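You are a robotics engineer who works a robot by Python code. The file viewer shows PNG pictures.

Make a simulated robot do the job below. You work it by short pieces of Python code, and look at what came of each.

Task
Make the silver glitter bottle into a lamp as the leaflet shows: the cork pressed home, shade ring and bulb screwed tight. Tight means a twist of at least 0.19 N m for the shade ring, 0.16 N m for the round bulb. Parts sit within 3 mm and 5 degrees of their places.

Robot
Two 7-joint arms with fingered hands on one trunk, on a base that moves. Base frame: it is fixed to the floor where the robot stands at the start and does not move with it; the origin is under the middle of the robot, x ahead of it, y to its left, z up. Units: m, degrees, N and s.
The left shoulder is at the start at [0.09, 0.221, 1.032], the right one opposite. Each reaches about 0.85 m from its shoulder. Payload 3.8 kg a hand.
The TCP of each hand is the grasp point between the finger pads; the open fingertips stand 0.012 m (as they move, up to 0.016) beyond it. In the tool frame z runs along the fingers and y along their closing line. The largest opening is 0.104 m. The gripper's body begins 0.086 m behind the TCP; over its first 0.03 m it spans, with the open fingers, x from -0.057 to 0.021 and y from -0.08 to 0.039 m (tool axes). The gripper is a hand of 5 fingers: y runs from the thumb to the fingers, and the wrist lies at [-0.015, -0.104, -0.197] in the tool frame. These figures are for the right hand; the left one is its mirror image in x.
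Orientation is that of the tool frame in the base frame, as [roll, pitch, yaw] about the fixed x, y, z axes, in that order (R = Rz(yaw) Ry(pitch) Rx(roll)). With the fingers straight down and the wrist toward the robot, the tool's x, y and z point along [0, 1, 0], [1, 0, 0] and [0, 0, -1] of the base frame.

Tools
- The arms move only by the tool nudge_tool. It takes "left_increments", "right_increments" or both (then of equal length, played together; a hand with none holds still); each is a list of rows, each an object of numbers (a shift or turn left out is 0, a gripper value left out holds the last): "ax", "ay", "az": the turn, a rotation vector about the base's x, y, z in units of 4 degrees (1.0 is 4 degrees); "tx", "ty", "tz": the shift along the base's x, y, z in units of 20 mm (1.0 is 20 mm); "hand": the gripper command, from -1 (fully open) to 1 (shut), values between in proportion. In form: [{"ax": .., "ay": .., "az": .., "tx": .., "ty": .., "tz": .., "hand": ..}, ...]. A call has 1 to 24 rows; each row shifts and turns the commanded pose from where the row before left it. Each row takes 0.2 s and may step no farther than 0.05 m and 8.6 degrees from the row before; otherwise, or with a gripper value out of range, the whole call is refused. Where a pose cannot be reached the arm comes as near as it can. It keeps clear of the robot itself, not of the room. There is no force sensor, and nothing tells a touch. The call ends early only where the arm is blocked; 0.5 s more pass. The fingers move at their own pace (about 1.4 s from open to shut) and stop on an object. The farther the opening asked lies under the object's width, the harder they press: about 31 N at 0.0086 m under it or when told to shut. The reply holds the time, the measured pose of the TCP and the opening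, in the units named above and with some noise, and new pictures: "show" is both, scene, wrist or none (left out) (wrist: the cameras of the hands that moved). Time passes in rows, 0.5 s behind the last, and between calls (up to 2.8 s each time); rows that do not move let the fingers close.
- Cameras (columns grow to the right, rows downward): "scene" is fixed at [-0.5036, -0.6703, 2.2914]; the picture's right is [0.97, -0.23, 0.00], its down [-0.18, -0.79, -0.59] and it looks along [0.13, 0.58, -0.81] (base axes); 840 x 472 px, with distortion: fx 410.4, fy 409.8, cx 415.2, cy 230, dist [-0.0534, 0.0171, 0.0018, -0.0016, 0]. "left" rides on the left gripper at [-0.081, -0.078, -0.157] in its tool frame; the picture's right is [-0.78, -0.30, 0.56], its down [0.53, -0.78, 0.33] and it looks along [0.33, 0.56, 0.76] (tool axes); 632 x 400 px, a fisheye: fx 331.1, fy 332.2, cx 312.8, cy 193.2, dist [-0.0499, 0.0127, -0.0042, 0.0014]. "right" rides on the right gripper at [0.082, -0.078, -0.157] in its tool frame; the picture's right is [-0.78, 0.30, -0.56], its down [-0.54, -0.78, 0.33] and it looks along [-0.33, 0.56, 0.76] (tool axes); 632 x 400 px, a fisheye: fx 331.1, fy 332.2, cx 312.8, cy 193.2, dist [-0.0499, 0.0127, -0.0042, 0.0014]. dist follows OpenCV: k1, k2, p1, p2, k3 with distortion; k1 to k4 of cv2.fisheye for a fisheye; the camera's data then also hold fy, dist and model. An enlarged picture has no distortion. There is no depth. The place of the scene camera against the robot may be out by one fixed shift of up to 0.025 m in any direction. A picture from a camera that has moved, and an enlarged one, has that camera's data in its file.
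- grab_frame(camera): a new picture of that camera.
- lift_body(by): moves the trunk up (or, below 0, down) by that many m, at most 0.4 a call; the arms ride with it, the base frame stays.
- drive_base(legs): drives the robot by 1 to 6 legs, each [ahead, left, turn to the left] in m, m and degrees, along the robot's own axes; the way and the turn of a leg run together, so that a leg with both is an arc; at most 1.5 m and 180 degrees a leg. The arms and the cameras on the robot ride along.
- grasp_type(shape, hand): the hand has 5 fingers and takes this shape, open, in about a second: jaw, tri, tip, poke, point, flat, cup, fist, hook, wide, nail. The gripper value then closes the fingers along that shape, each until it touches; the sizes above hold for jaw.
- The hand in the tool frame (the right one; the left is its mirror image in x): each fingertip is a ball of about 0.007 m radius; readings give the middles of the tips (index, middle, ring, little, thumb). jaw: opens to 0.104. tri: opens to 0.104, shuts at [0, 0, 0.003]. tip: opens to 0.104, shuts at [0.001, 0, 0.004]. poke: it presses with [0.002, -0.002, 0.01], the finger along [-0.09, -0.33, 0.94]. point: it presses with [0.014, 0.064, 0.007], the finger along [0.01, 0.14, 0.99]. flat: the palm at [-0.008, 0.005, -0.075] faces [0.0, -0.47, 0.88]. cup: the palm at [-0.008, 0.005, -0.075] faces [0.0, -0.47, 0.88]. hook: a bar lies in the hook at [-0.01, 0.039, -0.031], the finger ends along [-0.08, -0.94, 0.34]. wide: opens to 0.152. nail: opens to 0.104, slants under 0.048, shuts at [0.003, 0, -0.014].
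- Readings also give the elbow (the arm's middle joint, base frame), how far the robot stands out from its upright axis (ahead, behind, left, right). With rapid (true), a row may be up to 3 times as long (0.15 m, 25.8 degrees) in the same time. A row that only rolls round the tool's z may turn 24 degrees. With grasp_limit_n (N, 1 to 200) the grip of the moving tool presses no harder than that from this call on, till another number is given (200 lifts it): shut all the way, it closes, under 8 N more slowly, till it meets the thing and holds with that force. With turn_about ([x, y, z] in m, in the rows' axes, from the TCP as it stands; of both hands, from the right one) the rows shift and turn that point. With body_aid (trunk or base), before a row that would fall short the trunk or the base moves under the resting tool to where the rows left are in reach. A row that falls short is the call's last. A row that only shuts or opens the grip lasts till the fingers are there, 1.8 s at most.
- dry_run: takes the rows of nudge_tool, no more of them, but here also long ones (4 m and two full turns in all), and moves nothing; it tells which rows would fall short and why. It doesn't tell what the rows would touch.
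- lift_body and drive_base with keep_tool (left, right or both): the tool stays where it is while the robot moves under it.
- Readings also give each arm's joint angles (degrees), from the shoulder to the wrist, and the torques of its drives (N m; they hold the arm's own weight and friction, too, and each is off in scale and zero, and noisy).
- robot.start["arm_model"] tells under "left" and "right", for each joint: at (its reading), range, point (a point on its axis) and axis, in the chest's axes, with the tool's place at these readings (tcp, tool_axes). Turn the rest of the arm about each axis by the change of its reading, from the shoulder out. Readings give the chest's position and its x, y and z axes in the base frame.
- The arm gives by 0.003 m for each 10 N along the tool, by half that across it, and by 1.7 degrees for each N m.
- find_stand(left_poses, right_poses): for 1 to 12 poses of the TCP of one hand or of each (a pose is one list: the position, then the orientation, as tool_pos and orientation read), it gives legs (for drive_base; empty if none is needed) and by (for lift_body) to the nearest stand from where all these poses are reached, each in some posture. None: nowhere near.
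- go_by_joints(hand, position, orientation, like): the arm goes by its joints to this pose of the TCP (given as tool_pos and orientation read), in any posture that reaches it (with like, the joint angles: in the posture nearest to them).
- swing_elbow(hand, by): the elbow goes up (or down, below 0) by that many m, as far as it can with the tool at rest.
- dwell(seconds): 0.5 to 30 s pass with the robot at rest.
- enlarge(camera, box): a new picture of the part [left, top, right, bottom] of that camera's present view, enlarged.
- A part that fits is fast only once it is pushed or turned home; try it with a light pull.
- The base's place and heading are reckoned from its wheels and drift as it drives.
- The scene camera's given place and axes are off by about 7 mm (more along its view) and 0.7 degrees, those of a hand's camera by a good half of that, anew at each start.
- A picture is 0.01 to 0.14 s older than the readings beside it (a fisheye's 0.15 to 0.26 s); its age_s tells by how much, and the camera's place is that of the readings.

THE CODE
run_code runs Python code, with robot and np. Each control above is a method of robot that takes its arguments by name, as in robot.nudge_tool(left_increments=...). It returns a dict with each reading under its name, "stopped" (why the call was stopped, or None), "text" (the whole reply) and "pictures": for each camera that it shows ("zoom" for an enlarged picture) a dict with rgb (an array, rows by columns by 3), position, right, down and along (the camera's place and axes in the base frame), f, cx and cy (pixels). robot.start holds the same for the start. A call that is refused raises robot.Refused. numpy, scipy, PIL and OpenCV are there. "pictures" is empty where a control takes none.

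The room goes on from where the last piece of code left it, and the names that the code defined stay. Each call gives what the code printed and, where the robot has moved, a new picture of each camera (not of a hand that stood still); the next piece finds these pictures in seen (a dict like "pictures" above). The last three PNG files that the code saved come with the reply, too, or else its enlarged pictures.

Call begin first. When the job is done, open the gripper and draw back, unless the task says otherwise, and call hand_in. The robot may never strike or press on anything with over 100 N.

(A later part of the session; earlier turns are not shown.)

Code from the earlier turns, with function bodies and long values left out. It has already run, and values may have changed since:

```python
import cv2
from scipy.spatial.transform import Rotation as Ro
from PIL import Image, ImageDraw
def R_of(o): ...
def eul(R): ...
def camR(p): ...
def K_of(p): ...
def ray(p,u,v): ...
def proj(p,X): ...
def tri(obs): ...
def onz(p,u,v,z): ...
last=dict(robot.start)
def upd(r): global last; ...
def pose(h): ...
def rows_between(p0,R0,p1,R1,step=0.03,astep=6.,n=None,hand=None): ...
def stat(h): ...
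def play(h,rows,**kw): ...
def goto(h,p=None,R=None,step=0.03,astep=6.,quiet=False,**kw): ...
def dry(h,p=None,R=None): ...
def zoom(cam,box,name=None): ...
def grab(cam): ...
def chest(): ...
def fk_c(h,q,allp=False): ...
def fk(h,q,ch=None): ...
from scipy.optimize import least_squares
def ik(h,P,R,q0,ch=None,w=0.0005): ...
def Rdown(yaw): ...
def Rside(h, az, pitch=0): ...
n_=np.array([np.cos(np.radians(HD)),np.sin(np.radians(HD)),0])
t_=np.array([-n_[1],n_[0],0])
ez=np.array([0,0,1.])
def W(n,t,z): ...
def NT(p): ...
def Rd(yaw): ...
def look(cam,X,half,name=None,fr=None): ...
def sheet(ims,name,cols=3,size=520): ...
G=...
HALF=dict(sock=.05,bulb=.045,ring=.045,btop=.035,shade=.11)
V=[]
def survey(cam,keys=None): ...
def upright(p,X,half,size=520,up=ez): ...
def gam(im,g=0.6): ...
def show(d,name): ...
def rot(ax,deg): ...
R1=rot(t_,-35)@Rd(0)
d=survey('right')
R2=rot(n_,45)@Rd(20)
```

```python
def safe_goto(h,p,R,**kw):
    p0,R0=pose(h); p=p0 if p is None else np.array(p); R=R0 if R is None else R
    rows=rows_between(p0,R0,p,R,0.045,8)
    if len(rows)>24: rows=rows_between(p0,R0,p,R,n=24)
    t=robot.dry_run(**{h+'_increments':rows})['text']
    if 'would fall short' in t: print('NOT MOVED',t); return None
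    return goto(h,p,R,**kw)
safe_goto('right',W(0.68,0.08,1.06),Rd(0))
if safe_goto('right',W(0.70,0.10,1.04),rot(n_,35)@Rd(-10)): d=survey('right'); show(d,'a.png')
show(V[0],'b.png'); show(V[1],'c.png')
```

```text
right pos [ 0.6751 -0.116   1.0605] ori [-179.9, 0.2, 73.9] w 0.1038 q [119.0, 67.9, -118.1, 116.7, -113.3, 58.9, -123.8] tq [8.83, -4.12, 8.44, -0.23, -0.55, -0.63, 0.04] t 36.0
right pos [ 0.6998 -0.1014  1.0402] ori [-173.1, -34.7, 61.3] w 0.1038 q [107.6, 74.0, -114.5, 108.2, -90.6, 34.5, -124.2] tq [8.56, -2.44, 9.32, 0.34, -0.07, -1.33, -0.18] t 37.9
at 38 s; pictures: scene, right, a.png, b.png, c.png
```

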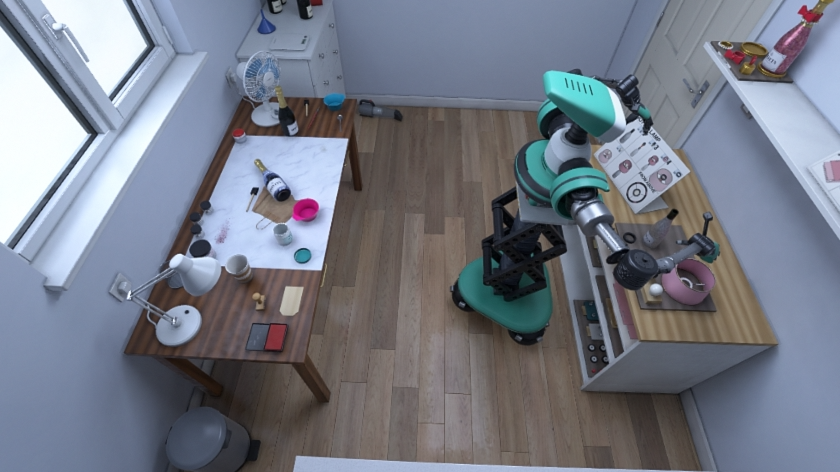

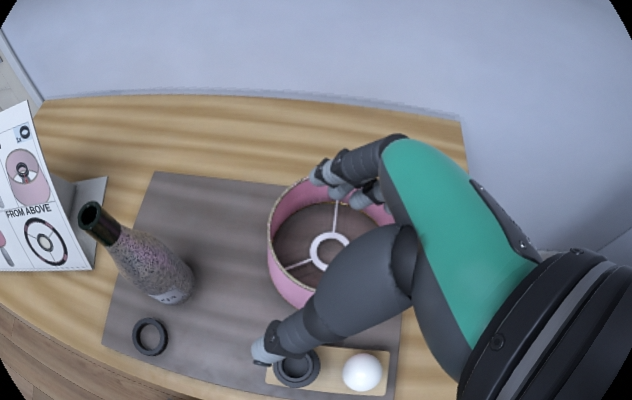

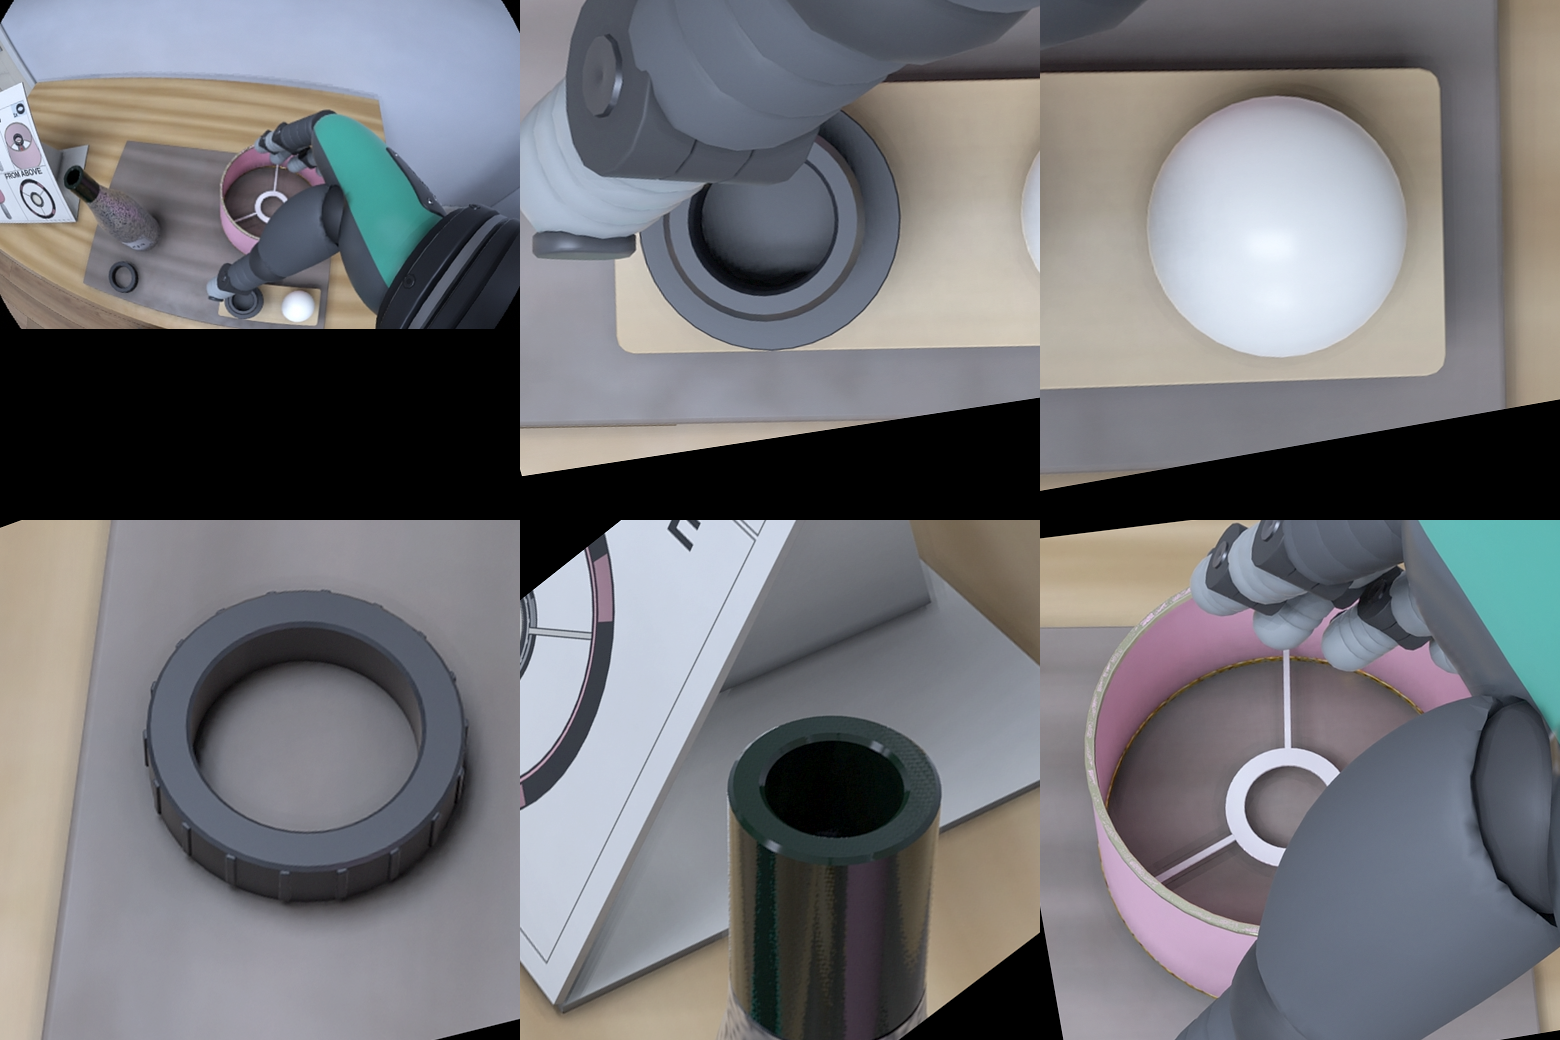

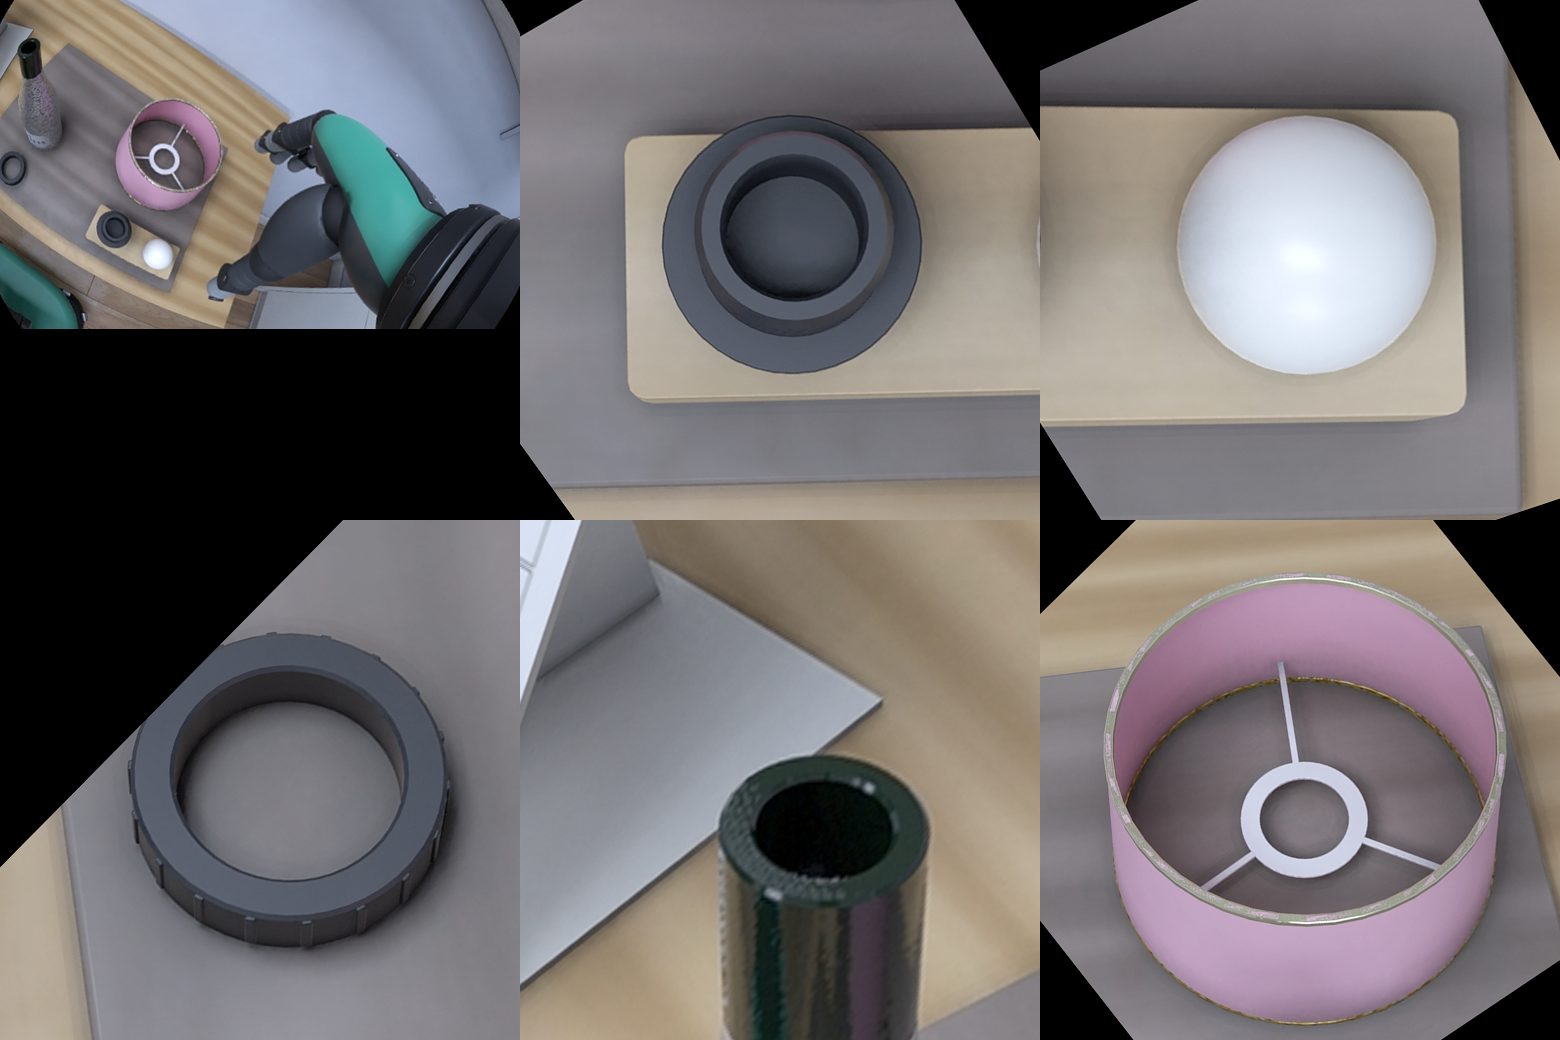

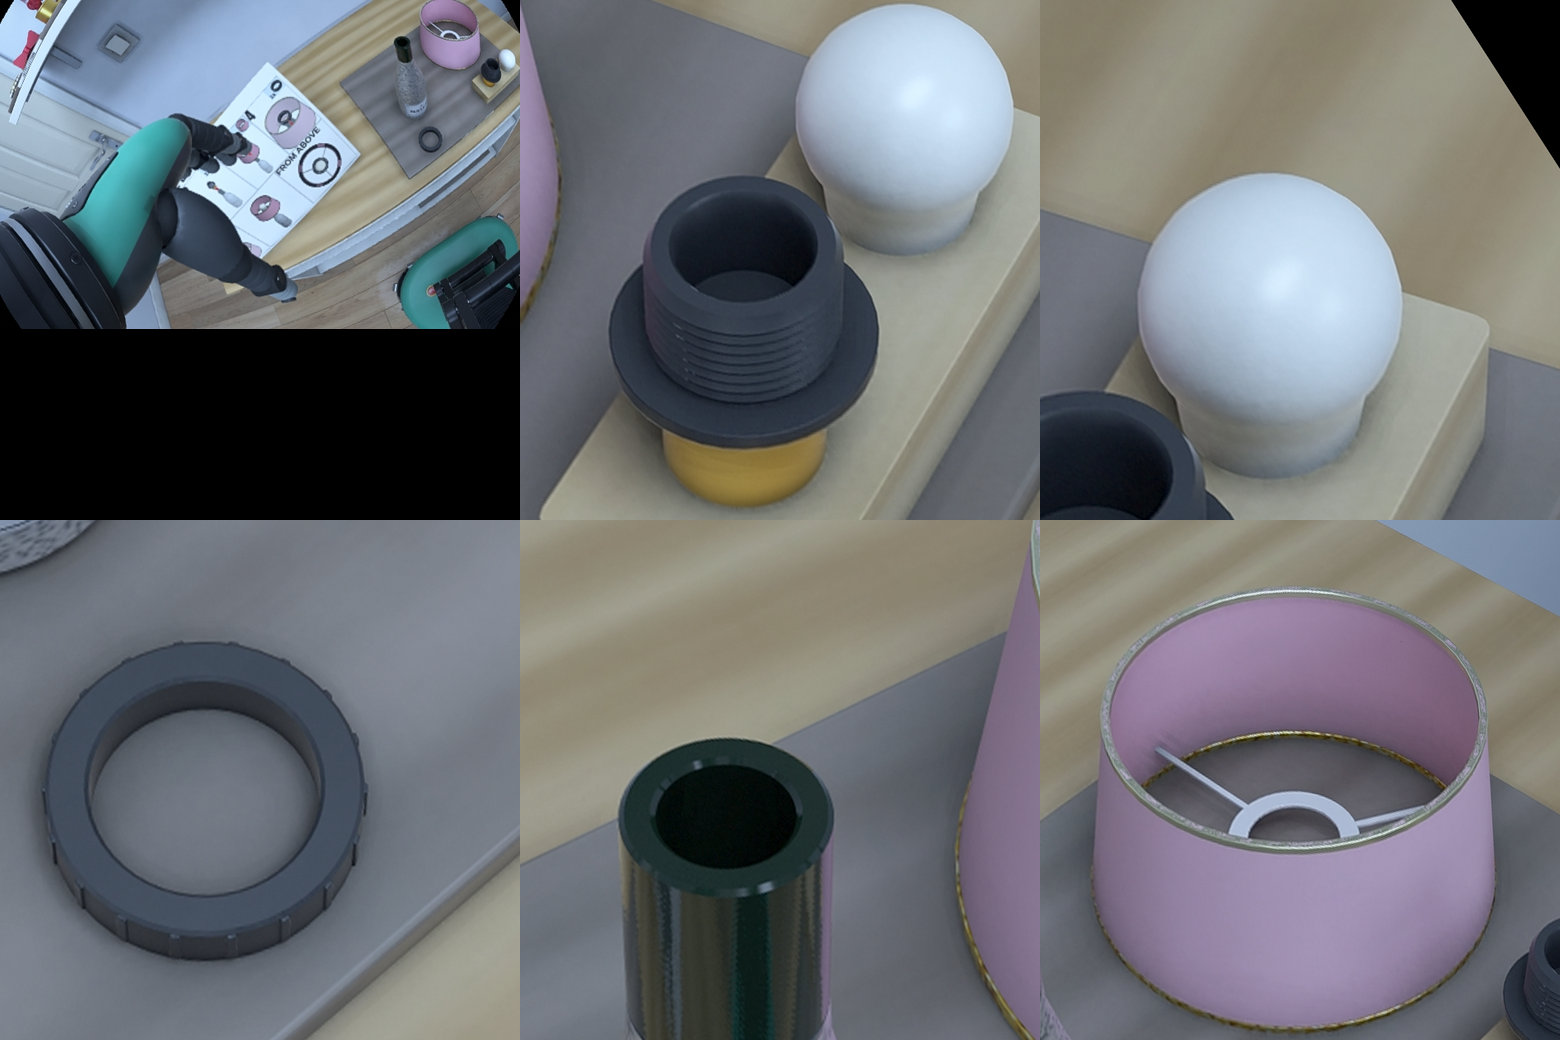

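```python
G0={k:v.copy() for k,v in G.items()}
src=dict(stop='sock',flange='sock',bulb='bulb',ring='ring',btop='btop',sring='shade')
picks={0:dict(stop=(273,228,73),flange=(272,244,129),bulb=(267,244.5,129),ring=(289,254,157),btop=(304,311,105),sring=(264,300,63)),
1:dict(stop=(223,244,75),flange=(224,331,135),bulb=(230,304,131),ring=(205,267,158),btop=(206,297,107),sring=(254,310,65)),
2:dict(stop=(208,310,75),flange=(213,360,131),bulb=(195,328,131),sring=(245,284,62)),
3:dict(bulb=(237,295,130),ring=(235,232,158),btop=(237.5,265,104),sring=(261,310,64)),
4:dict(stop=(193,292,75),flange=(196,376,134),ring=(257,350,158),btop=(182,379,106),sring=(242,314,64)),
5:dict(stop=(236,229,73),flange=(238.5,290,128),ring=(273,230,156),btop=(275,310,103),sring=(259,315,64)),
6:dict(flange=(250,221,130),bulb=(237,226,130),ring=(307,207,158),btop=(314,270,106),sring=(248,288,62))}
OBS=[]
for i,pk in picks.items():
    for k,(u,v,r_) in pk.items():
        p=V[i][src[k]]; uv=upright(p,G0[src[k]],HALF[src[k]],520)
        o,dd=ray(uv,u,v); OBS.append(dict(i=i,k=k,cam=p['cam'],o=o,d=dd,ang=r_/uv['f'],tR=p['tR']))
names=list(src)
def solve(OBS,names,X0):
    def f(x):
        res=[]; cal={'right':x[:6],'left':x[6:12]}
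        for ob in OBS:
            c=cal[ob['cam']]; o=ob['o']+ob['tR']@c[:3]; dd=ob['tR']@Ro.from_rotvec(c[3:]).as_matrix()@ob['tR'].T@ob['d']
            j=names.index(ob['k']); X=x[12+3*j:15+3*j]
            res+=list(np.cross(X-o,dd)/0.0005)
        res+=list(x[:3]/.003)+list(x[3:6]/.006)+list(x[6:9]/.003)+list(x[9:12]/.006)
        return np.array(res)
    s=least_squares(f,np.r_[np.zeros(12),np.ravel(X0)],loss='soft_l1',x_scale=0.001)
    return s,f(s.x)
s,res=solve(OBS,names,[G0[src[k]] for k in names])
x=s.x; print('R',x[:3]*1000,np.degrees(x[3:6]),'L',x[6:9]*1000,np.degrees(x[9:12]))
cov=np.linalg.inv(s.jac.T@s.jac); print(np.sqrt(np.diag(cov))[:18]*1000)
F={k:x[12+3*j:15+3*j] for j,k in enumerate(names)}
for k in names: print(k,F[k],NT(F[k]),np.round([ob['ang']*np.linalg.norm(F[k]-ob['o'])*2000 for ob in OBS if ob['k']==k],1))
for ob,e in zip(OBS,res[:-12].reshape(-1,3)): print(ob['i'],ob['k'],np.round(e*.5,1),end='; ')
```

```text
R [-4.271   3.6197 -9.9366] [-0.0876  0.0124 -0.0486] L [-4.5181  6.6245 -8.1288] [ 0.4126 -0.0671  0.1509]
[0.7537 0.8228 0.9608 2.1432 1.8899 1.2372 1.8858 3.3257 2.379  5.7979 3.3086 2.9725 0.4304 0.4034 1.0374 0.427  0.4198 1.0524]
stop [ 0.6361 -0.0835  0.8707] [0.6338 0.0995 0.8707] [27.8 29.  28.3 28.7 28.2]
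flange [ 0.636  -0.0833  0.844 ] [0.6336 0.0996 0.844 ] [52.6 53.8 53.  53.3 52.9 52.9]
bulb [ 0.6165 -0.1569  0.8361] [0.6357 0.0235 0.8361] [45.9 46.3 46.4 46.2 46.2]
ring [0.6829 0.1279 0.7919] [0.619  0.3155 0.7919] [54.3 54.8 54.5 54.2 54.1 54.5]
btop [0.7649 0.0862 1.0071] [0.7094 0.2987 1.0071] [29.  29.6 29.2 28.9 29.  29.1]
sring [ 0.7855 -0.1467  0.7988] [0.7949 0.081  0.7988] [56.9 57.  57.  57.2 57.1 57.6 56.3]
0 stop [ 0.1 -0.3  0. ]; 0 flange [-0.3 -0.2 -0. ]; 0 bulb [-0.4  0.  -0. ]; 0 ring [-0.9 -0.1 -0.2]; 0 btop [-0.1 -0.1 -0.2]; 0 sring [-0.2  0.5 -0.2]; 1 stop [-0.  -0.2  0.2]; 1 flange [-0.  -0.2  0.1]; 1 bulb [ 1.   0.2 -0.1]; 1 ring [ 0.2  0.3 -0.1]; 1 btop [ 0.2  0.3 -0.1]; 1 sring [-2.8 -1.1 -0.2]; 2 stop [-0.2  0.2  0. ]; 2 flange [-0.1  0.3 -0. ]; 2 bulb [-0.2  0.2 -0. ]; 2 sring [ 0.4 -0.2  0.1]; 3 bulb [-0.5 -0.1  0.1]; 3 ring [-0.9 -0.  -0.1]; 3 btop [-0.2  0.4 -0.2]; 3 sring [-0.8 -0.4  0. ]; 4 stop [-0.1 -0.   0.1]; 4 flange [-0.1 -0.2  0.1]; 4 ring [-0.2  0.1  0. ]; 4 btop [-0.1  0.2 -0. ]; 4 sring [ 0.5 -0.4  0.2]; 5 stop [ 0.2  0.6 -0.2]; 5 flange [ 0.3  0.8 -0.2]; 5 ring [0.7 1.5 0.6]; 5 btop [ 1.1 -0.   1.5]; 5 sring [-0.   0.4 -0.2]; 6 flange [ 0.5 -0.2 -0. ]; 6 bulb [ 1.1 -0.4 -0. ]; 6 ring [ 1.8 -1.4 -0.6]; 6 btop [-0.2 -0.9 -0.9]; 6 sring [1.4 0.6 0.4];
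at 38 s; pictures: none, as the robot has not moved
```

```python
CAL={'right':x[:6].copy(),'left':x[6:12].copy()}
def cor(p,c=None):
    if p.get('cam') not in CAL: return p
    c=CAL[p['cam']] if c is None else c
    q=dict(p); tR=p['tR']; D=tR@Ro.from_rotvec(c[3:]).as_matrix()@tR.T
    q['position']=p['position']+tR@c[:3]
    for k in('right','down','along'): q[k]=D@p[k]
    q['cam']=p['cam']+'_c'
    return q
def drawball(im,p,X,r,col):
    u,v=proj(p,X)[0]; a=X-p['position']; a/=np.linalg.norm(a); e1=np.cross(a,[.3,.5,.8]); e1/=np.linalg.norm(e1); e2=np.cross(a,e1)
    th=np.linspace(0,2*np.pi,60); P=proj(p,X+r*(np.outer(np.cos(th),e1)+np.outer(np.sin(th),e2)))
    cv2.polylines(im,[np.round(P*16).astype(np.int32)],True,col,1,cv2.LINE_AA,4)
ims=[]
for h in('right','left'):
    tp,tR=pose(h); tips=tp+np.array(last[h+'_fingertips'])@tR.T
    for X in (tips[4],tips[1]):
        p=look(h,X,0.03); im=gam(p['rgb']).copy()
        for T in tips:
            drawball(im,p,T,.007,(255,0,0)); drawball(im,cor(p),T,.007,(0,255,0))
        ims.append(im)
sheet(ims,'a.png',2,632)
```

```text
at 38 s; pictures: a.png
```

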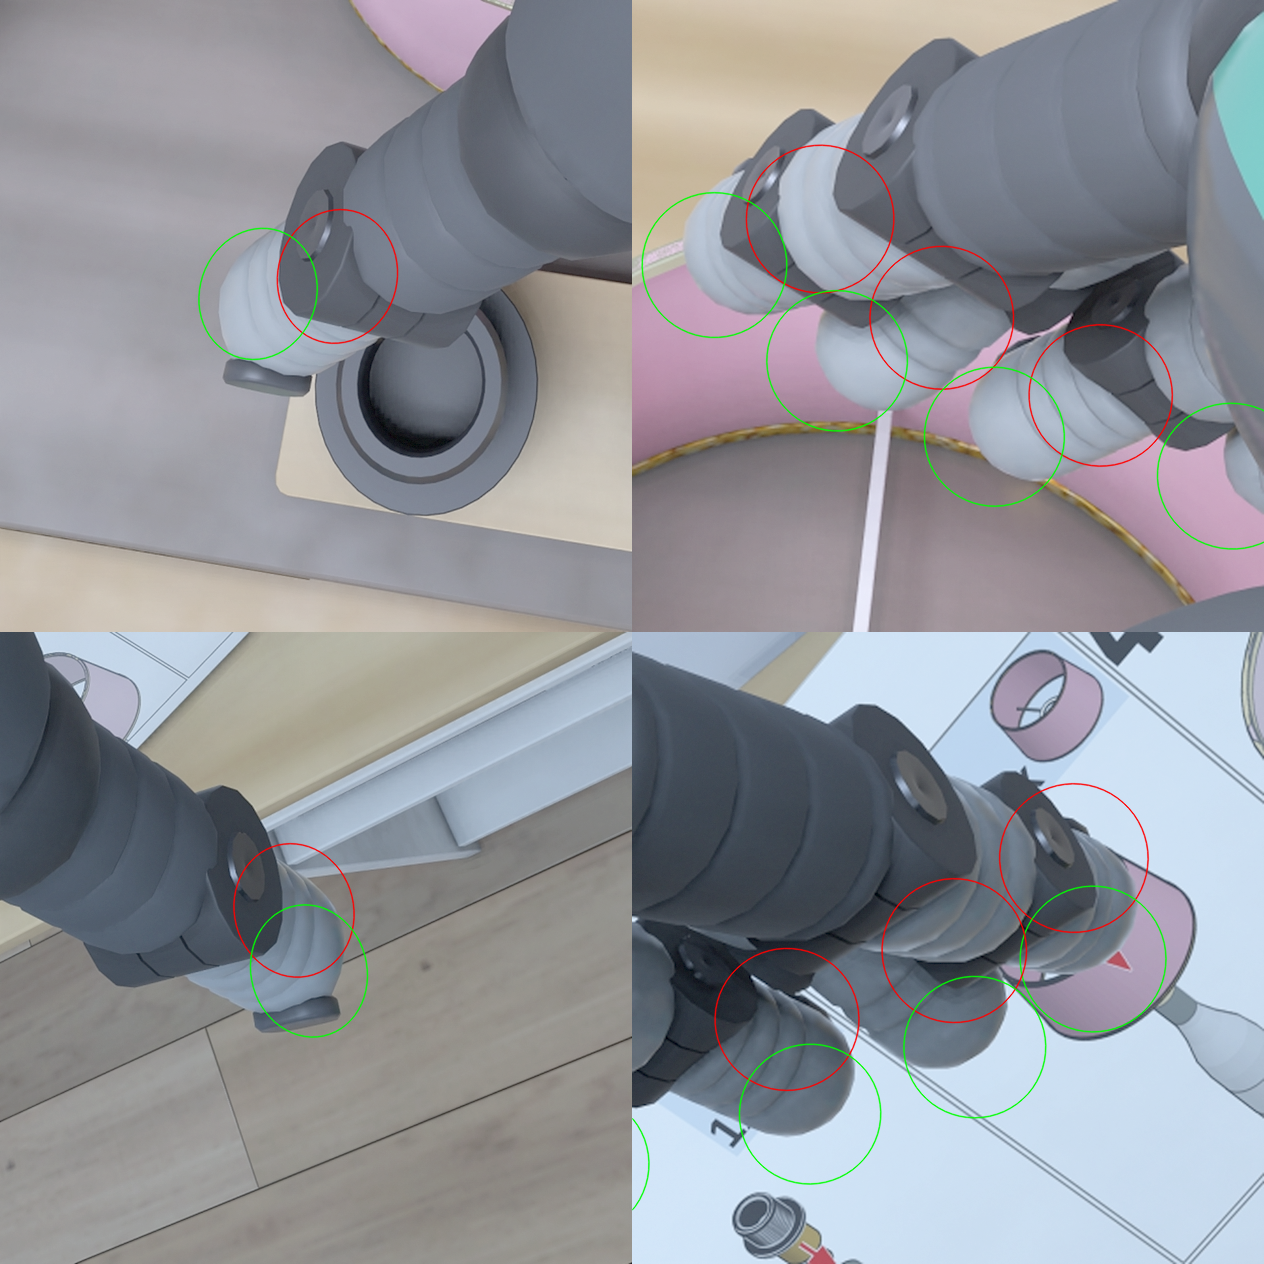

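```python
upd(robot.dwell(seconds=1)); stat('right')
d=survey('right')
for k in('ring','bulb','btop'):
    a=upright(V[6][k],G0[k],HALF[k])['rgb'].mean(2).astype(np.float32); b=upright(d[k],G0[k],HALF[k])['rgb'].mean(2).astype(np.float32)
    print(k,cv2.phaseCorrelate(a[60:400,100:460],b[60:400,100:460]))
for v in V:
    f=v['full']; print(f['cam'],(f['position']-f['tp'])@f['tR']*1000,f['along']@f['tR'],f['age_s'])
```

```text
right pos [ 0.6999 -0.1014  1.0398] ori [-173.2, -34.5, 61.6] w 0.1038 q [107.5, 74.0, -114.5, 108.1, -90.7, 34.4, -124.2] tq [8.69, -3.29, 8.98, 0.37, -0.05, -1.27, -0.09] t 38.9
ring ((-9.207126108201152, 39.80560591275784), 0.8731743930298606)
bulb ((27.762860063889747, -2.9314521338081647), 0.8140584258091302)
btop ((-4.304435742396947, 28.108449240148644), 0.3771426868438721)
right [  80.1959  -77.7367 -157.0698] [-0.3322  0.5552  0.7625] 0.184
left [ -81.024   -79.9851 -157.0934] [0.3343 0.557  0.7602] 0.209
right [  81.5409  -78.4398 -157.05  ] [-0.3344  0.5558  0.761 ] 0.177
right [  82.4139  -78.542  -157.4441] [-0.3342  0.5577  0.7598] 0.184
right [  82.8091  -78.0151 -155.5357] [-0.3346  0.5558  0.7611] 0.188
right [  81.4434  -78.3253 -159.3776] [-0.3341  0.5565  0.7607] 0.187
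right [  81.667   -79.7203 -157.2364] [-0.3343  0.5565  0.7606] 0.208
right [  81.4935  -79.6814 -157.3527] [-0.3342  0.5568  0.7604] 0.204
at 39 s; pictures: scene, 089_zoom.png, 090_zoom.png, 091_zoom.png
```

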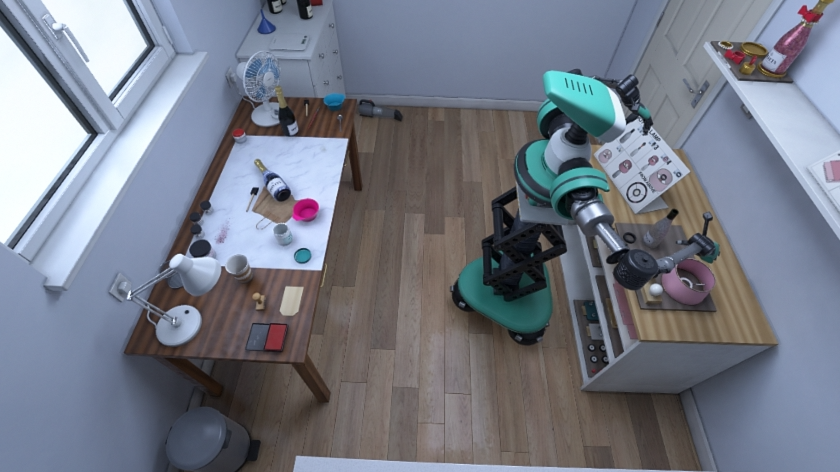

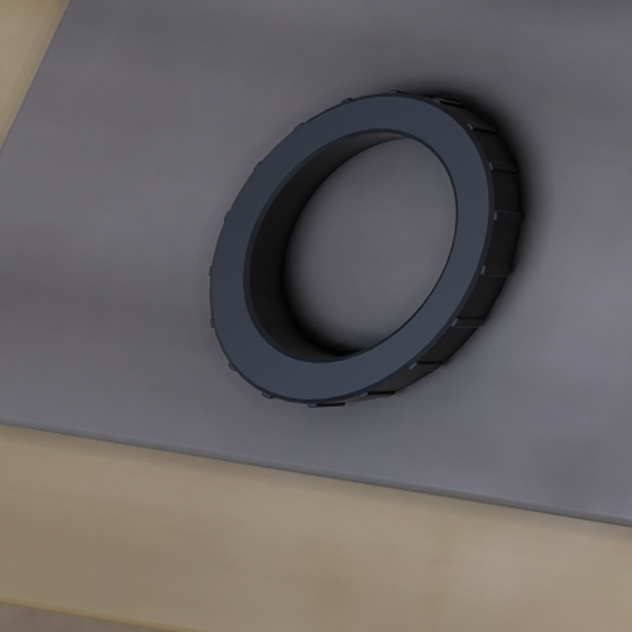

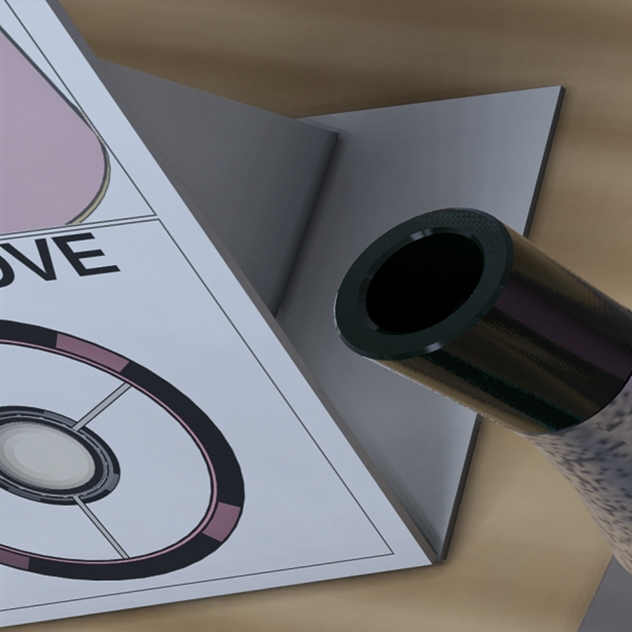

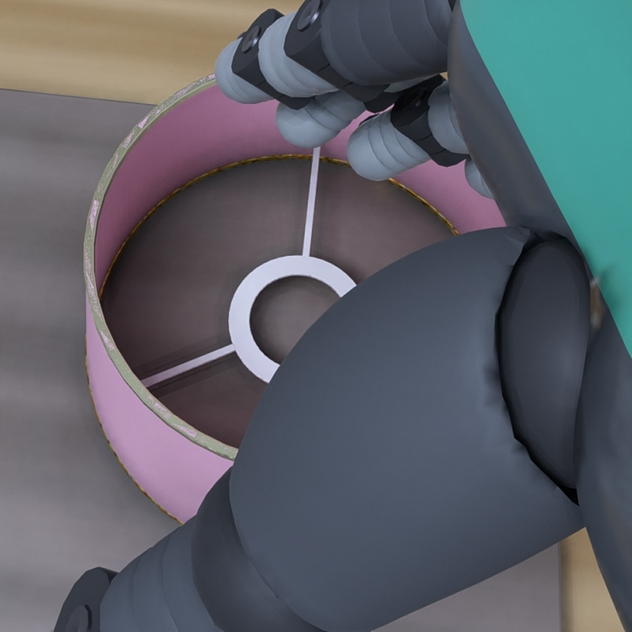

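```python
from scipy.ndimage import map_coordinates, gaussian_filter
from scipy.optimize import minimize
def circ(c,r,ax=ez,n=120,a0=0,a1=360):
    ax=np.array(ax,float); ax/=np.linalg.norm(ax); e1=np.cross(t_,ax); 
    if np.linalg.norm(e1)<.2: e1=np.cross(ez,ax)
    e1/=np.linalg.norm(e1); e2=np.cross(ax,e1)
    th=np.radians(np.linspace(a0,a1,n,endpoint=(a1-a0)<360)); return np.array(c)+r*(np.outer(np.cos(th),e1)+np.outer(np.sin(th),e2))
def sph(p,c,r,n=120):
    a=np.array(c)-p['position']; d=np.linalg.norm(a); a/=d
    return circ(np.array(c)-a*r*r/d,r*np.sqrt(1-(r/d)**2),a,n)
def dr(im,p,P,col=(0,255,0),closed=True):
    cv2.polylines(im,[np.round(proj(p,P)*16).astype(np.int32)],closed,col,1,cv2.LINE_AA,4)
def grads(rgb,s=1.2):
    g=np.sqrt(rgb.astype(np.float32)/255.)
    return [(gaussian_filter(g[...,c],s,order=(0,1)),gaussian_filter(g[...,c],s,order=(1,0))) for c in range(3)]
def match(uv,curves,rng=50,cap=0.012):
    P=[];N=[]
    for C in curves:
        q=proj(uv,C); tg=np.roll(q,-1,0)-np.roll(q,1,0); tg/=np.linalg.norm(tg,axis=1)[:,None]; P.append(q);N.append(np.c_[tg[:,1],-tg[:,0]])
    P=np.vstack(P);N=np.vstack(N)
    def sc(Gs,S_):
        Q=P[None]+S_[:,None]; co=[Q[...,1].ravel(),Q[...,0].ravel()]; e=0
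        for gx,gy in Gs: e=e+(map_coordinates(gx,co,order=1).reshape(len(S_),-1)*N[:,0]+map_coordinates(gy,co,order=1).reshape(len(S_),-1)*N[:,1])**2
        return np.tanh(np.sqrt(e/3)/cap).mean(1)
    g=np.arange(-rng,rng+1,2.); S_=np.array(np.meshgrid(g,g)).reshape(2,-1).T
    s0=S_[np.argmax(sc(grads(uv['rgb'],2.),S_))]
    g=np.arange(-3,3.1,.25); S_=s0+np.array(np.meshgrid(g,g)).reshape(2,-1).T
    v=sc(grads(uv['rgb'],1.3),S_); return S_[np.argmax(v)],v.max(),P
def curves_of(k,uv,X):
    if k=='flange': return [circ(X,.0265)]
    if k=='stop': return [circ(X,.0142)]
    if k=='bulb': return [sph(uv,X,.0231)]
    if k=='ring': return [circ(X,.0272)]
    if k=='btop': return [circ(X,.0145),circ(X,.0093)]
    if k=='sring': return [circ(X,.0286),circ(X,.0199)]
for k in G: G[k]={'sock':F['flange']+[0,0,.012],'bulb':F['bulb'],'ring':F['ring'],'btop':F['btop'],'shade':F['sring']}[k].copy()
HALF['shade']=.05
V2=[V[0],V[1],V[2],V[7]]
def sv(h):
    upd(robot.dwell(seconds=1.0)); V2.append(survey(h))
safe_goto('right',W(0.68,0.10,1.08),Rd(0),quiet=True)
if safe_goto('right',W(0.68,0.12,1.06),rot(t_,-22)@Rd(0),quiet=True): sv('right')
if safe_goto('right',W(0.68,0.16,1.10),Rd(25),quiet=True): sv('right')
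if safe_goto('right',W(0.66,0.22,1.10),Rd(0),quiet=True): sv('right')
if safe_goto('right',W(0.70,0.30,1.10),Rd(-40),quiet=True): sv('right')
if safe_goto('right',W(0.70,0.30,1.09),Rd(-85),quiet=True): sv('right')
if safe_goto('right',W(0.66,0.20,1.10),rot(t_,20)@Rd(-85),quiet=True): sv('right')
stat('right'); print(len(V2))
def measure(V2,rng=50):
    OB=[];ims=[]
    for i,v in enumerate(V2):
        for k in names:
            if src[k] not in v: continue
            p=v[src[k]]; pc=cor(p); uv=upright(pc,F[k],0.04,400)
            s_,sc_,P=match(uv,curves_of(k,uv,F[k]),rng)
            u=proj(uv,F[k])[0]+s_; o,dd=ray(uv,*u); pix=proj(pc,o+dd)[0]; o,dd=ray(p,*pix)
            OB.append(dict(i=i,k=k,cam=p['cam'],o=o,d=dd,tR=p['tR'],tp=p['tp'],sc=sc_))
            im=gam(uv['rgb'],.7).copy()
            for q in (P+s_)[::3]: cv2.circle(im,tuple(np.round(q).astype(int)),1,(0,255,0),-1)
            cv2.putText(im,f'{i} {k} {sc_:.2f}',(5,30),0,1,(255,255,0),2); ims.append(im)
    return OB,ims
OB,ims=measure(V2,44); sheet(ims,'a.png',8,230)
```

```text
right pos [0.6911 0.0077 1.0972] ori [-178.4, 20.1, -11.3] w 0.1038 q [115.3, 11.9, -118.1, 70.1, -74.8, 115.1, -53.7] tq [13.15, 0.08, 5.76, -2.27, -0.29, 1.03, 0.04] t 56.8
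10
at 57 s; pictures: scene, right, a.png
```

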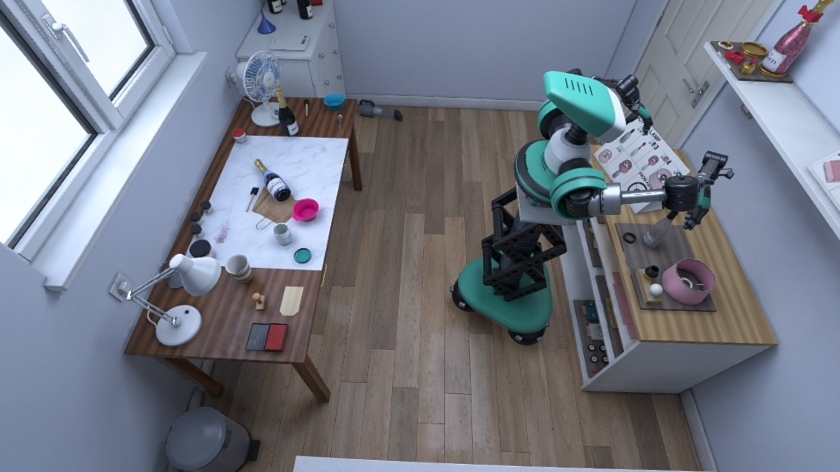

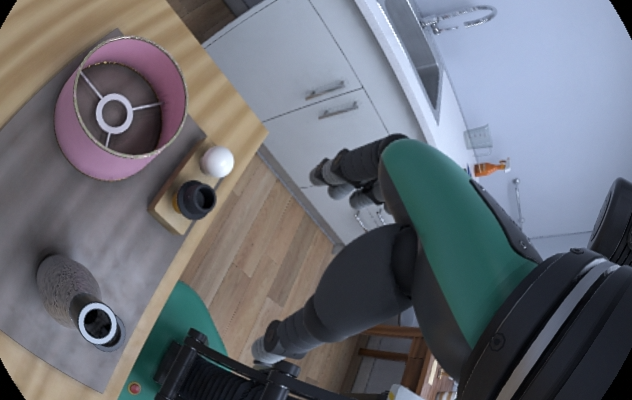

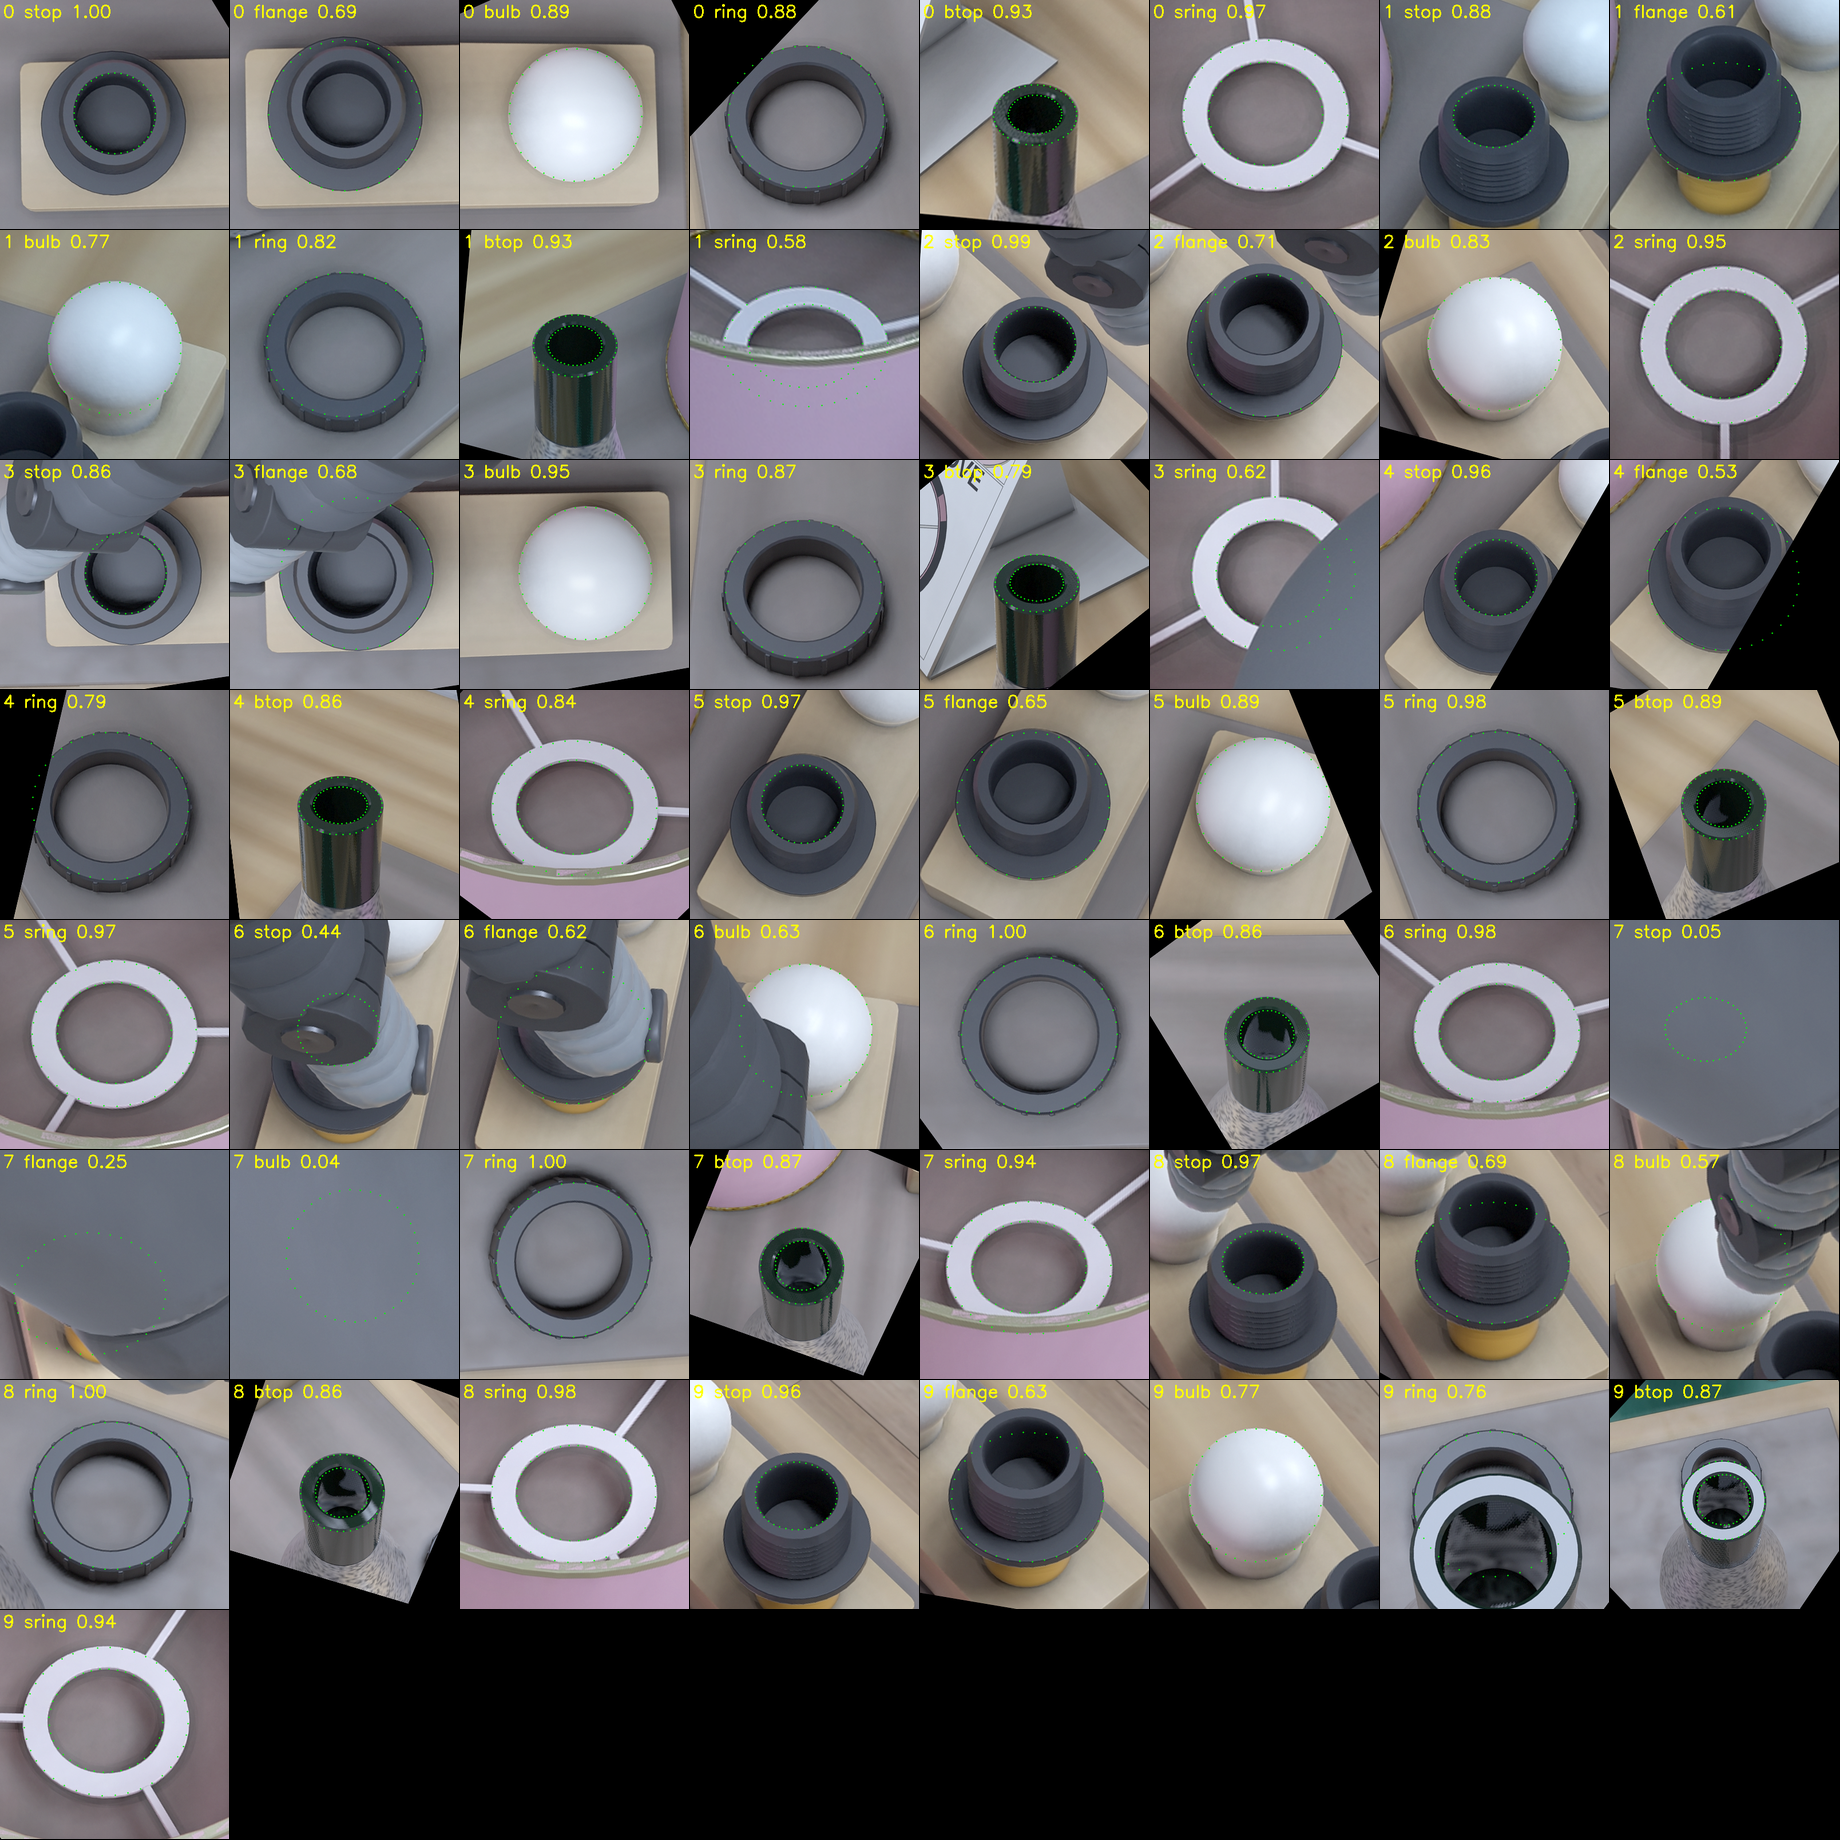

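```python
good=[o for o in OB if o['sc']>0.55 and not(o['i']==7 and o['k'] in('stop','flange','bulb'))]
def report(OBS):
    s,res=solve(OBS,names,[F[k] for k in names]); x=s.x
    print('R',x[:3]*1000,np.degrees(x[3:6]),'L',x[6:9]*1000,np.degrees(x[9:12]),'cost',s.cost)
    for j,k in enumerate(names): print(k,x[12+3*j:15+3*j])
    E=res[:-12].reshape(-1,3)*.5
    print('rms',np.sqrt((E**2).sum(1).mean()))
    print([ (i,round(float(np.sqrt(np.mean([(e**2).sum() for ob,e in zip(OBS,E) if ob['i']==i]))),2)) for i in sorted({o['i'] for o in OBS})])
    return x
xa=report(good)
nom={'right':np.array([.082,-.078,-.157]),'left':np.array([-.081,-.078,-.157])}
xb=report([dict(o,o=o['tp']+o['tR']@nom[o['cam']]) for o in good])
for v in V2:
    f=v['full']; print(f['cam'],(f['position']-f['tp']-f['tR']@nom[f['cam']])*1000,f['tp'])
```

```text
R [-4.7156  2.5317 -3.4934] [-0.1967  0.0124 -0.0967] L [-4.0887  2.324  -2.7105] [ 0.1387 -0.2203 -0.109 ] cost 45.65216732951838
stop [ 0.6363 -0.0838  0.8661]
flange [ 0.6358 -0.0835  0.8391]
bulb [ 0.6165 -0.1574  0.8303]
ring [0.6827 0.1269 0.7859]
btop [0.7643 0.0862 1.0014]
sring [ 0.7858 -0.1469  0.7945]
rms 0.764785840538339
[(0, 0.52), (1, 0.58), (2, 0.95), (3, 0.42), (4, 0.95), (5, 0.45), (6, 1.02), (7, 1.67), (8, 0.46), (9, 0.64)]
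R [-4.2545  0.97   -1.4518] [-0.3164  0.0544 -0.1013] L [-3.303   0.9707 -0.6086] [ 0.1118 -0.2018 -0.115 ] cost 74.48985171384618
stop [ 0.6372 -0.0821  0.8649]
flange [ 0.6367 -0.0817  0.8377]
bulb [ 0.6174 -0.1555  0.8294]
ring [0.6835 0.1282 0.7853]
btop [0.7645 0.0876 1.0003]
sring [ 0.7863 -0.145   0.794 ]
rms 1.0789805901933653
[(0, 1.88), (1, 0.43), (2, 0.34), (3, 0.78), (4, 0.5), (5, 1.5), (6, 0.74), (7, 0.56), (8, 1.39), (9, 0.85)]
right [-0.2533 -1.8054  0.072 ] [ 0.6425 -0.1576  1.0796]
left [-1.909   0.5368  0.1315] [0.642  0.3847 1.195 ]
right [-0.486   0.4102  0.046 ] [ 0.681  -0.097   1.0203]
right [-1.7784  0.1333  0.1658] [ 0.6999 -0.1014  1.0398]
right [-0.6809  0.0366  0.9235] [ 0.6875 -0.0767  1.0595]
right [-1.6458  0.6941 -0.3894] [ 0.6986 -0.0383  1.1   ]
right [-1.4035 -1.8216 -0.2128] [0.6941 0.0259 1.1016]
right [ 0.5664  0.3543 -2.2985] [0.7551 0.0902 1.0988]
right [ 1.3011 -2.0322 -0.5925] [0.7564 0.0898 1.0902]
right [-0.1538 -0.3557  0.5545] [0.6911 0.0077 1.0972]
at 57 s; pictures: none, as the robot has not moved
```

```python
WMIX=0.35
xc=report([dict(o,o=(1-WMIX)*o['o']+WMIX*(o['tp']+o['tR']@nom[o['cam']])) for o in good])
CAL={'right':xc[:6].copy(),'left':xc[6:12].copy()}
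F={k:xc[12+3*j:15+3*j].copy() for j,k in enumerate(names)}
def cor(p):
    if p.get('cam') not in CAL: return p
    c=CAL[p['cam']]; q=dict(p); tR=p['tR']; D=tR@Ro.from_rotvec(c[3:]).as_matrix()@tR.T
    q['position']=(1-WMIX)*p['position']+WMIX*(p['tp']+tR@nom[p['cam']])+tR@c[:3]
    for k in('right','down','along'): q[k]=D@p[k]
    q['cam']=p['cam']+'_c'; return q
def edge_score(views,fn,cap=0.015):
    tot=0
    for uv,Gs in views:
        for C in fn(uv):
            q=proj(uv,C); tg=np.gradient(q,axis=0); tg/=np.linalg.norm(tg,axis=1)[:,None]+1e-9; co=[q[:,1],q[:,0]]; e=0
            for gx,gy in Gs: e=e+(map_coordinates(gx,co,order=1)*tg[:,1]-map_coordinates(gy,co,order=1)*tg[:,0])**2
            tot+=np.tanh(np.sqrt(e/3)/cap).mean()
    return tot
sv_=[cor(V[i]['shade']) for i in(0,1,2)]
vs=[(p,grads(p['rgb'],1.3)) for p in sv_]
c=F['sring']
for zr,rr in(((.85,.90),(.065,.09)),((.765,.79),(.075,.095))):
    best=sorted(((edge_score(vs,lambda uv:[circ([c[0],c[1],z],r_)],0.05),z,r_) for z in np.arange(*zr,.001) for r_ in np.arange(*rr,.0007)),reverse=True)[:5]; print(np.array(best))
ims=[]
for p in sv_:
    im=p['rgb'].copy(); dr(im,p,circ([c[0],c[1],.872],.0755)); dr(im,p,circ([c[0],c[1],.775],.087)); ims.append(im)
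b=F['btop']
for i in(1,3,4):
    p=upright(cor(V2[i]['full']),[b[0],b[1],.88],.15,632); im=p['rgb'].copy()
    for z in(.775,.85,.88): dr(im,p,circ([b[0],b[1],z],.035))
    ims.append(im)
sheet(ims,'a.png',3,600)
```

```text
R [-4.599   2.0328 -2.6283] [-0.2601  0.0414 -0.1032] L [-4.0485  2.0395 -1.8093] [ 0.1237 -0.2142 -0.1267] cost 38.653219613209565
stop [ 0.6368 -0.0831  0.866 ]
flange [ 0.6363 -0.0827  0.839 ]
bulb [ 0.6171 -0.1566  0.8303]
ring [0.6831 0.1273 0.7859]
btop [0.7645 0.0866 1.0011]
sring [ 0.786  -0.1461  0.7946]
rms 0.6814060700353273
[(0, 0.94), (1, 0.54), (2, 0.41), (3, 0.42), (4, 0.64), (5, 0.53), (6, 0.62), (7, 1.26), (8, 0.48), (9, 0.82)]
[[1.5376 0.872  0.0755]
 [1.5375 0.872  0.0748]
 [1.5249 0.871  0.0755]
 [1.4892 0.869  0.0748]
 [1.4707 0.87   0.0748]]
[[1.4797 0.774  0.089 ]
 [1.4591 0.771  0.089 ]
 [1.4382 0.772  0.089 ]
 [1.4256 0.773  0.089 ]
 [1.3962 0.775  0.089 ]]
at 57 s; pictures: a.png
```

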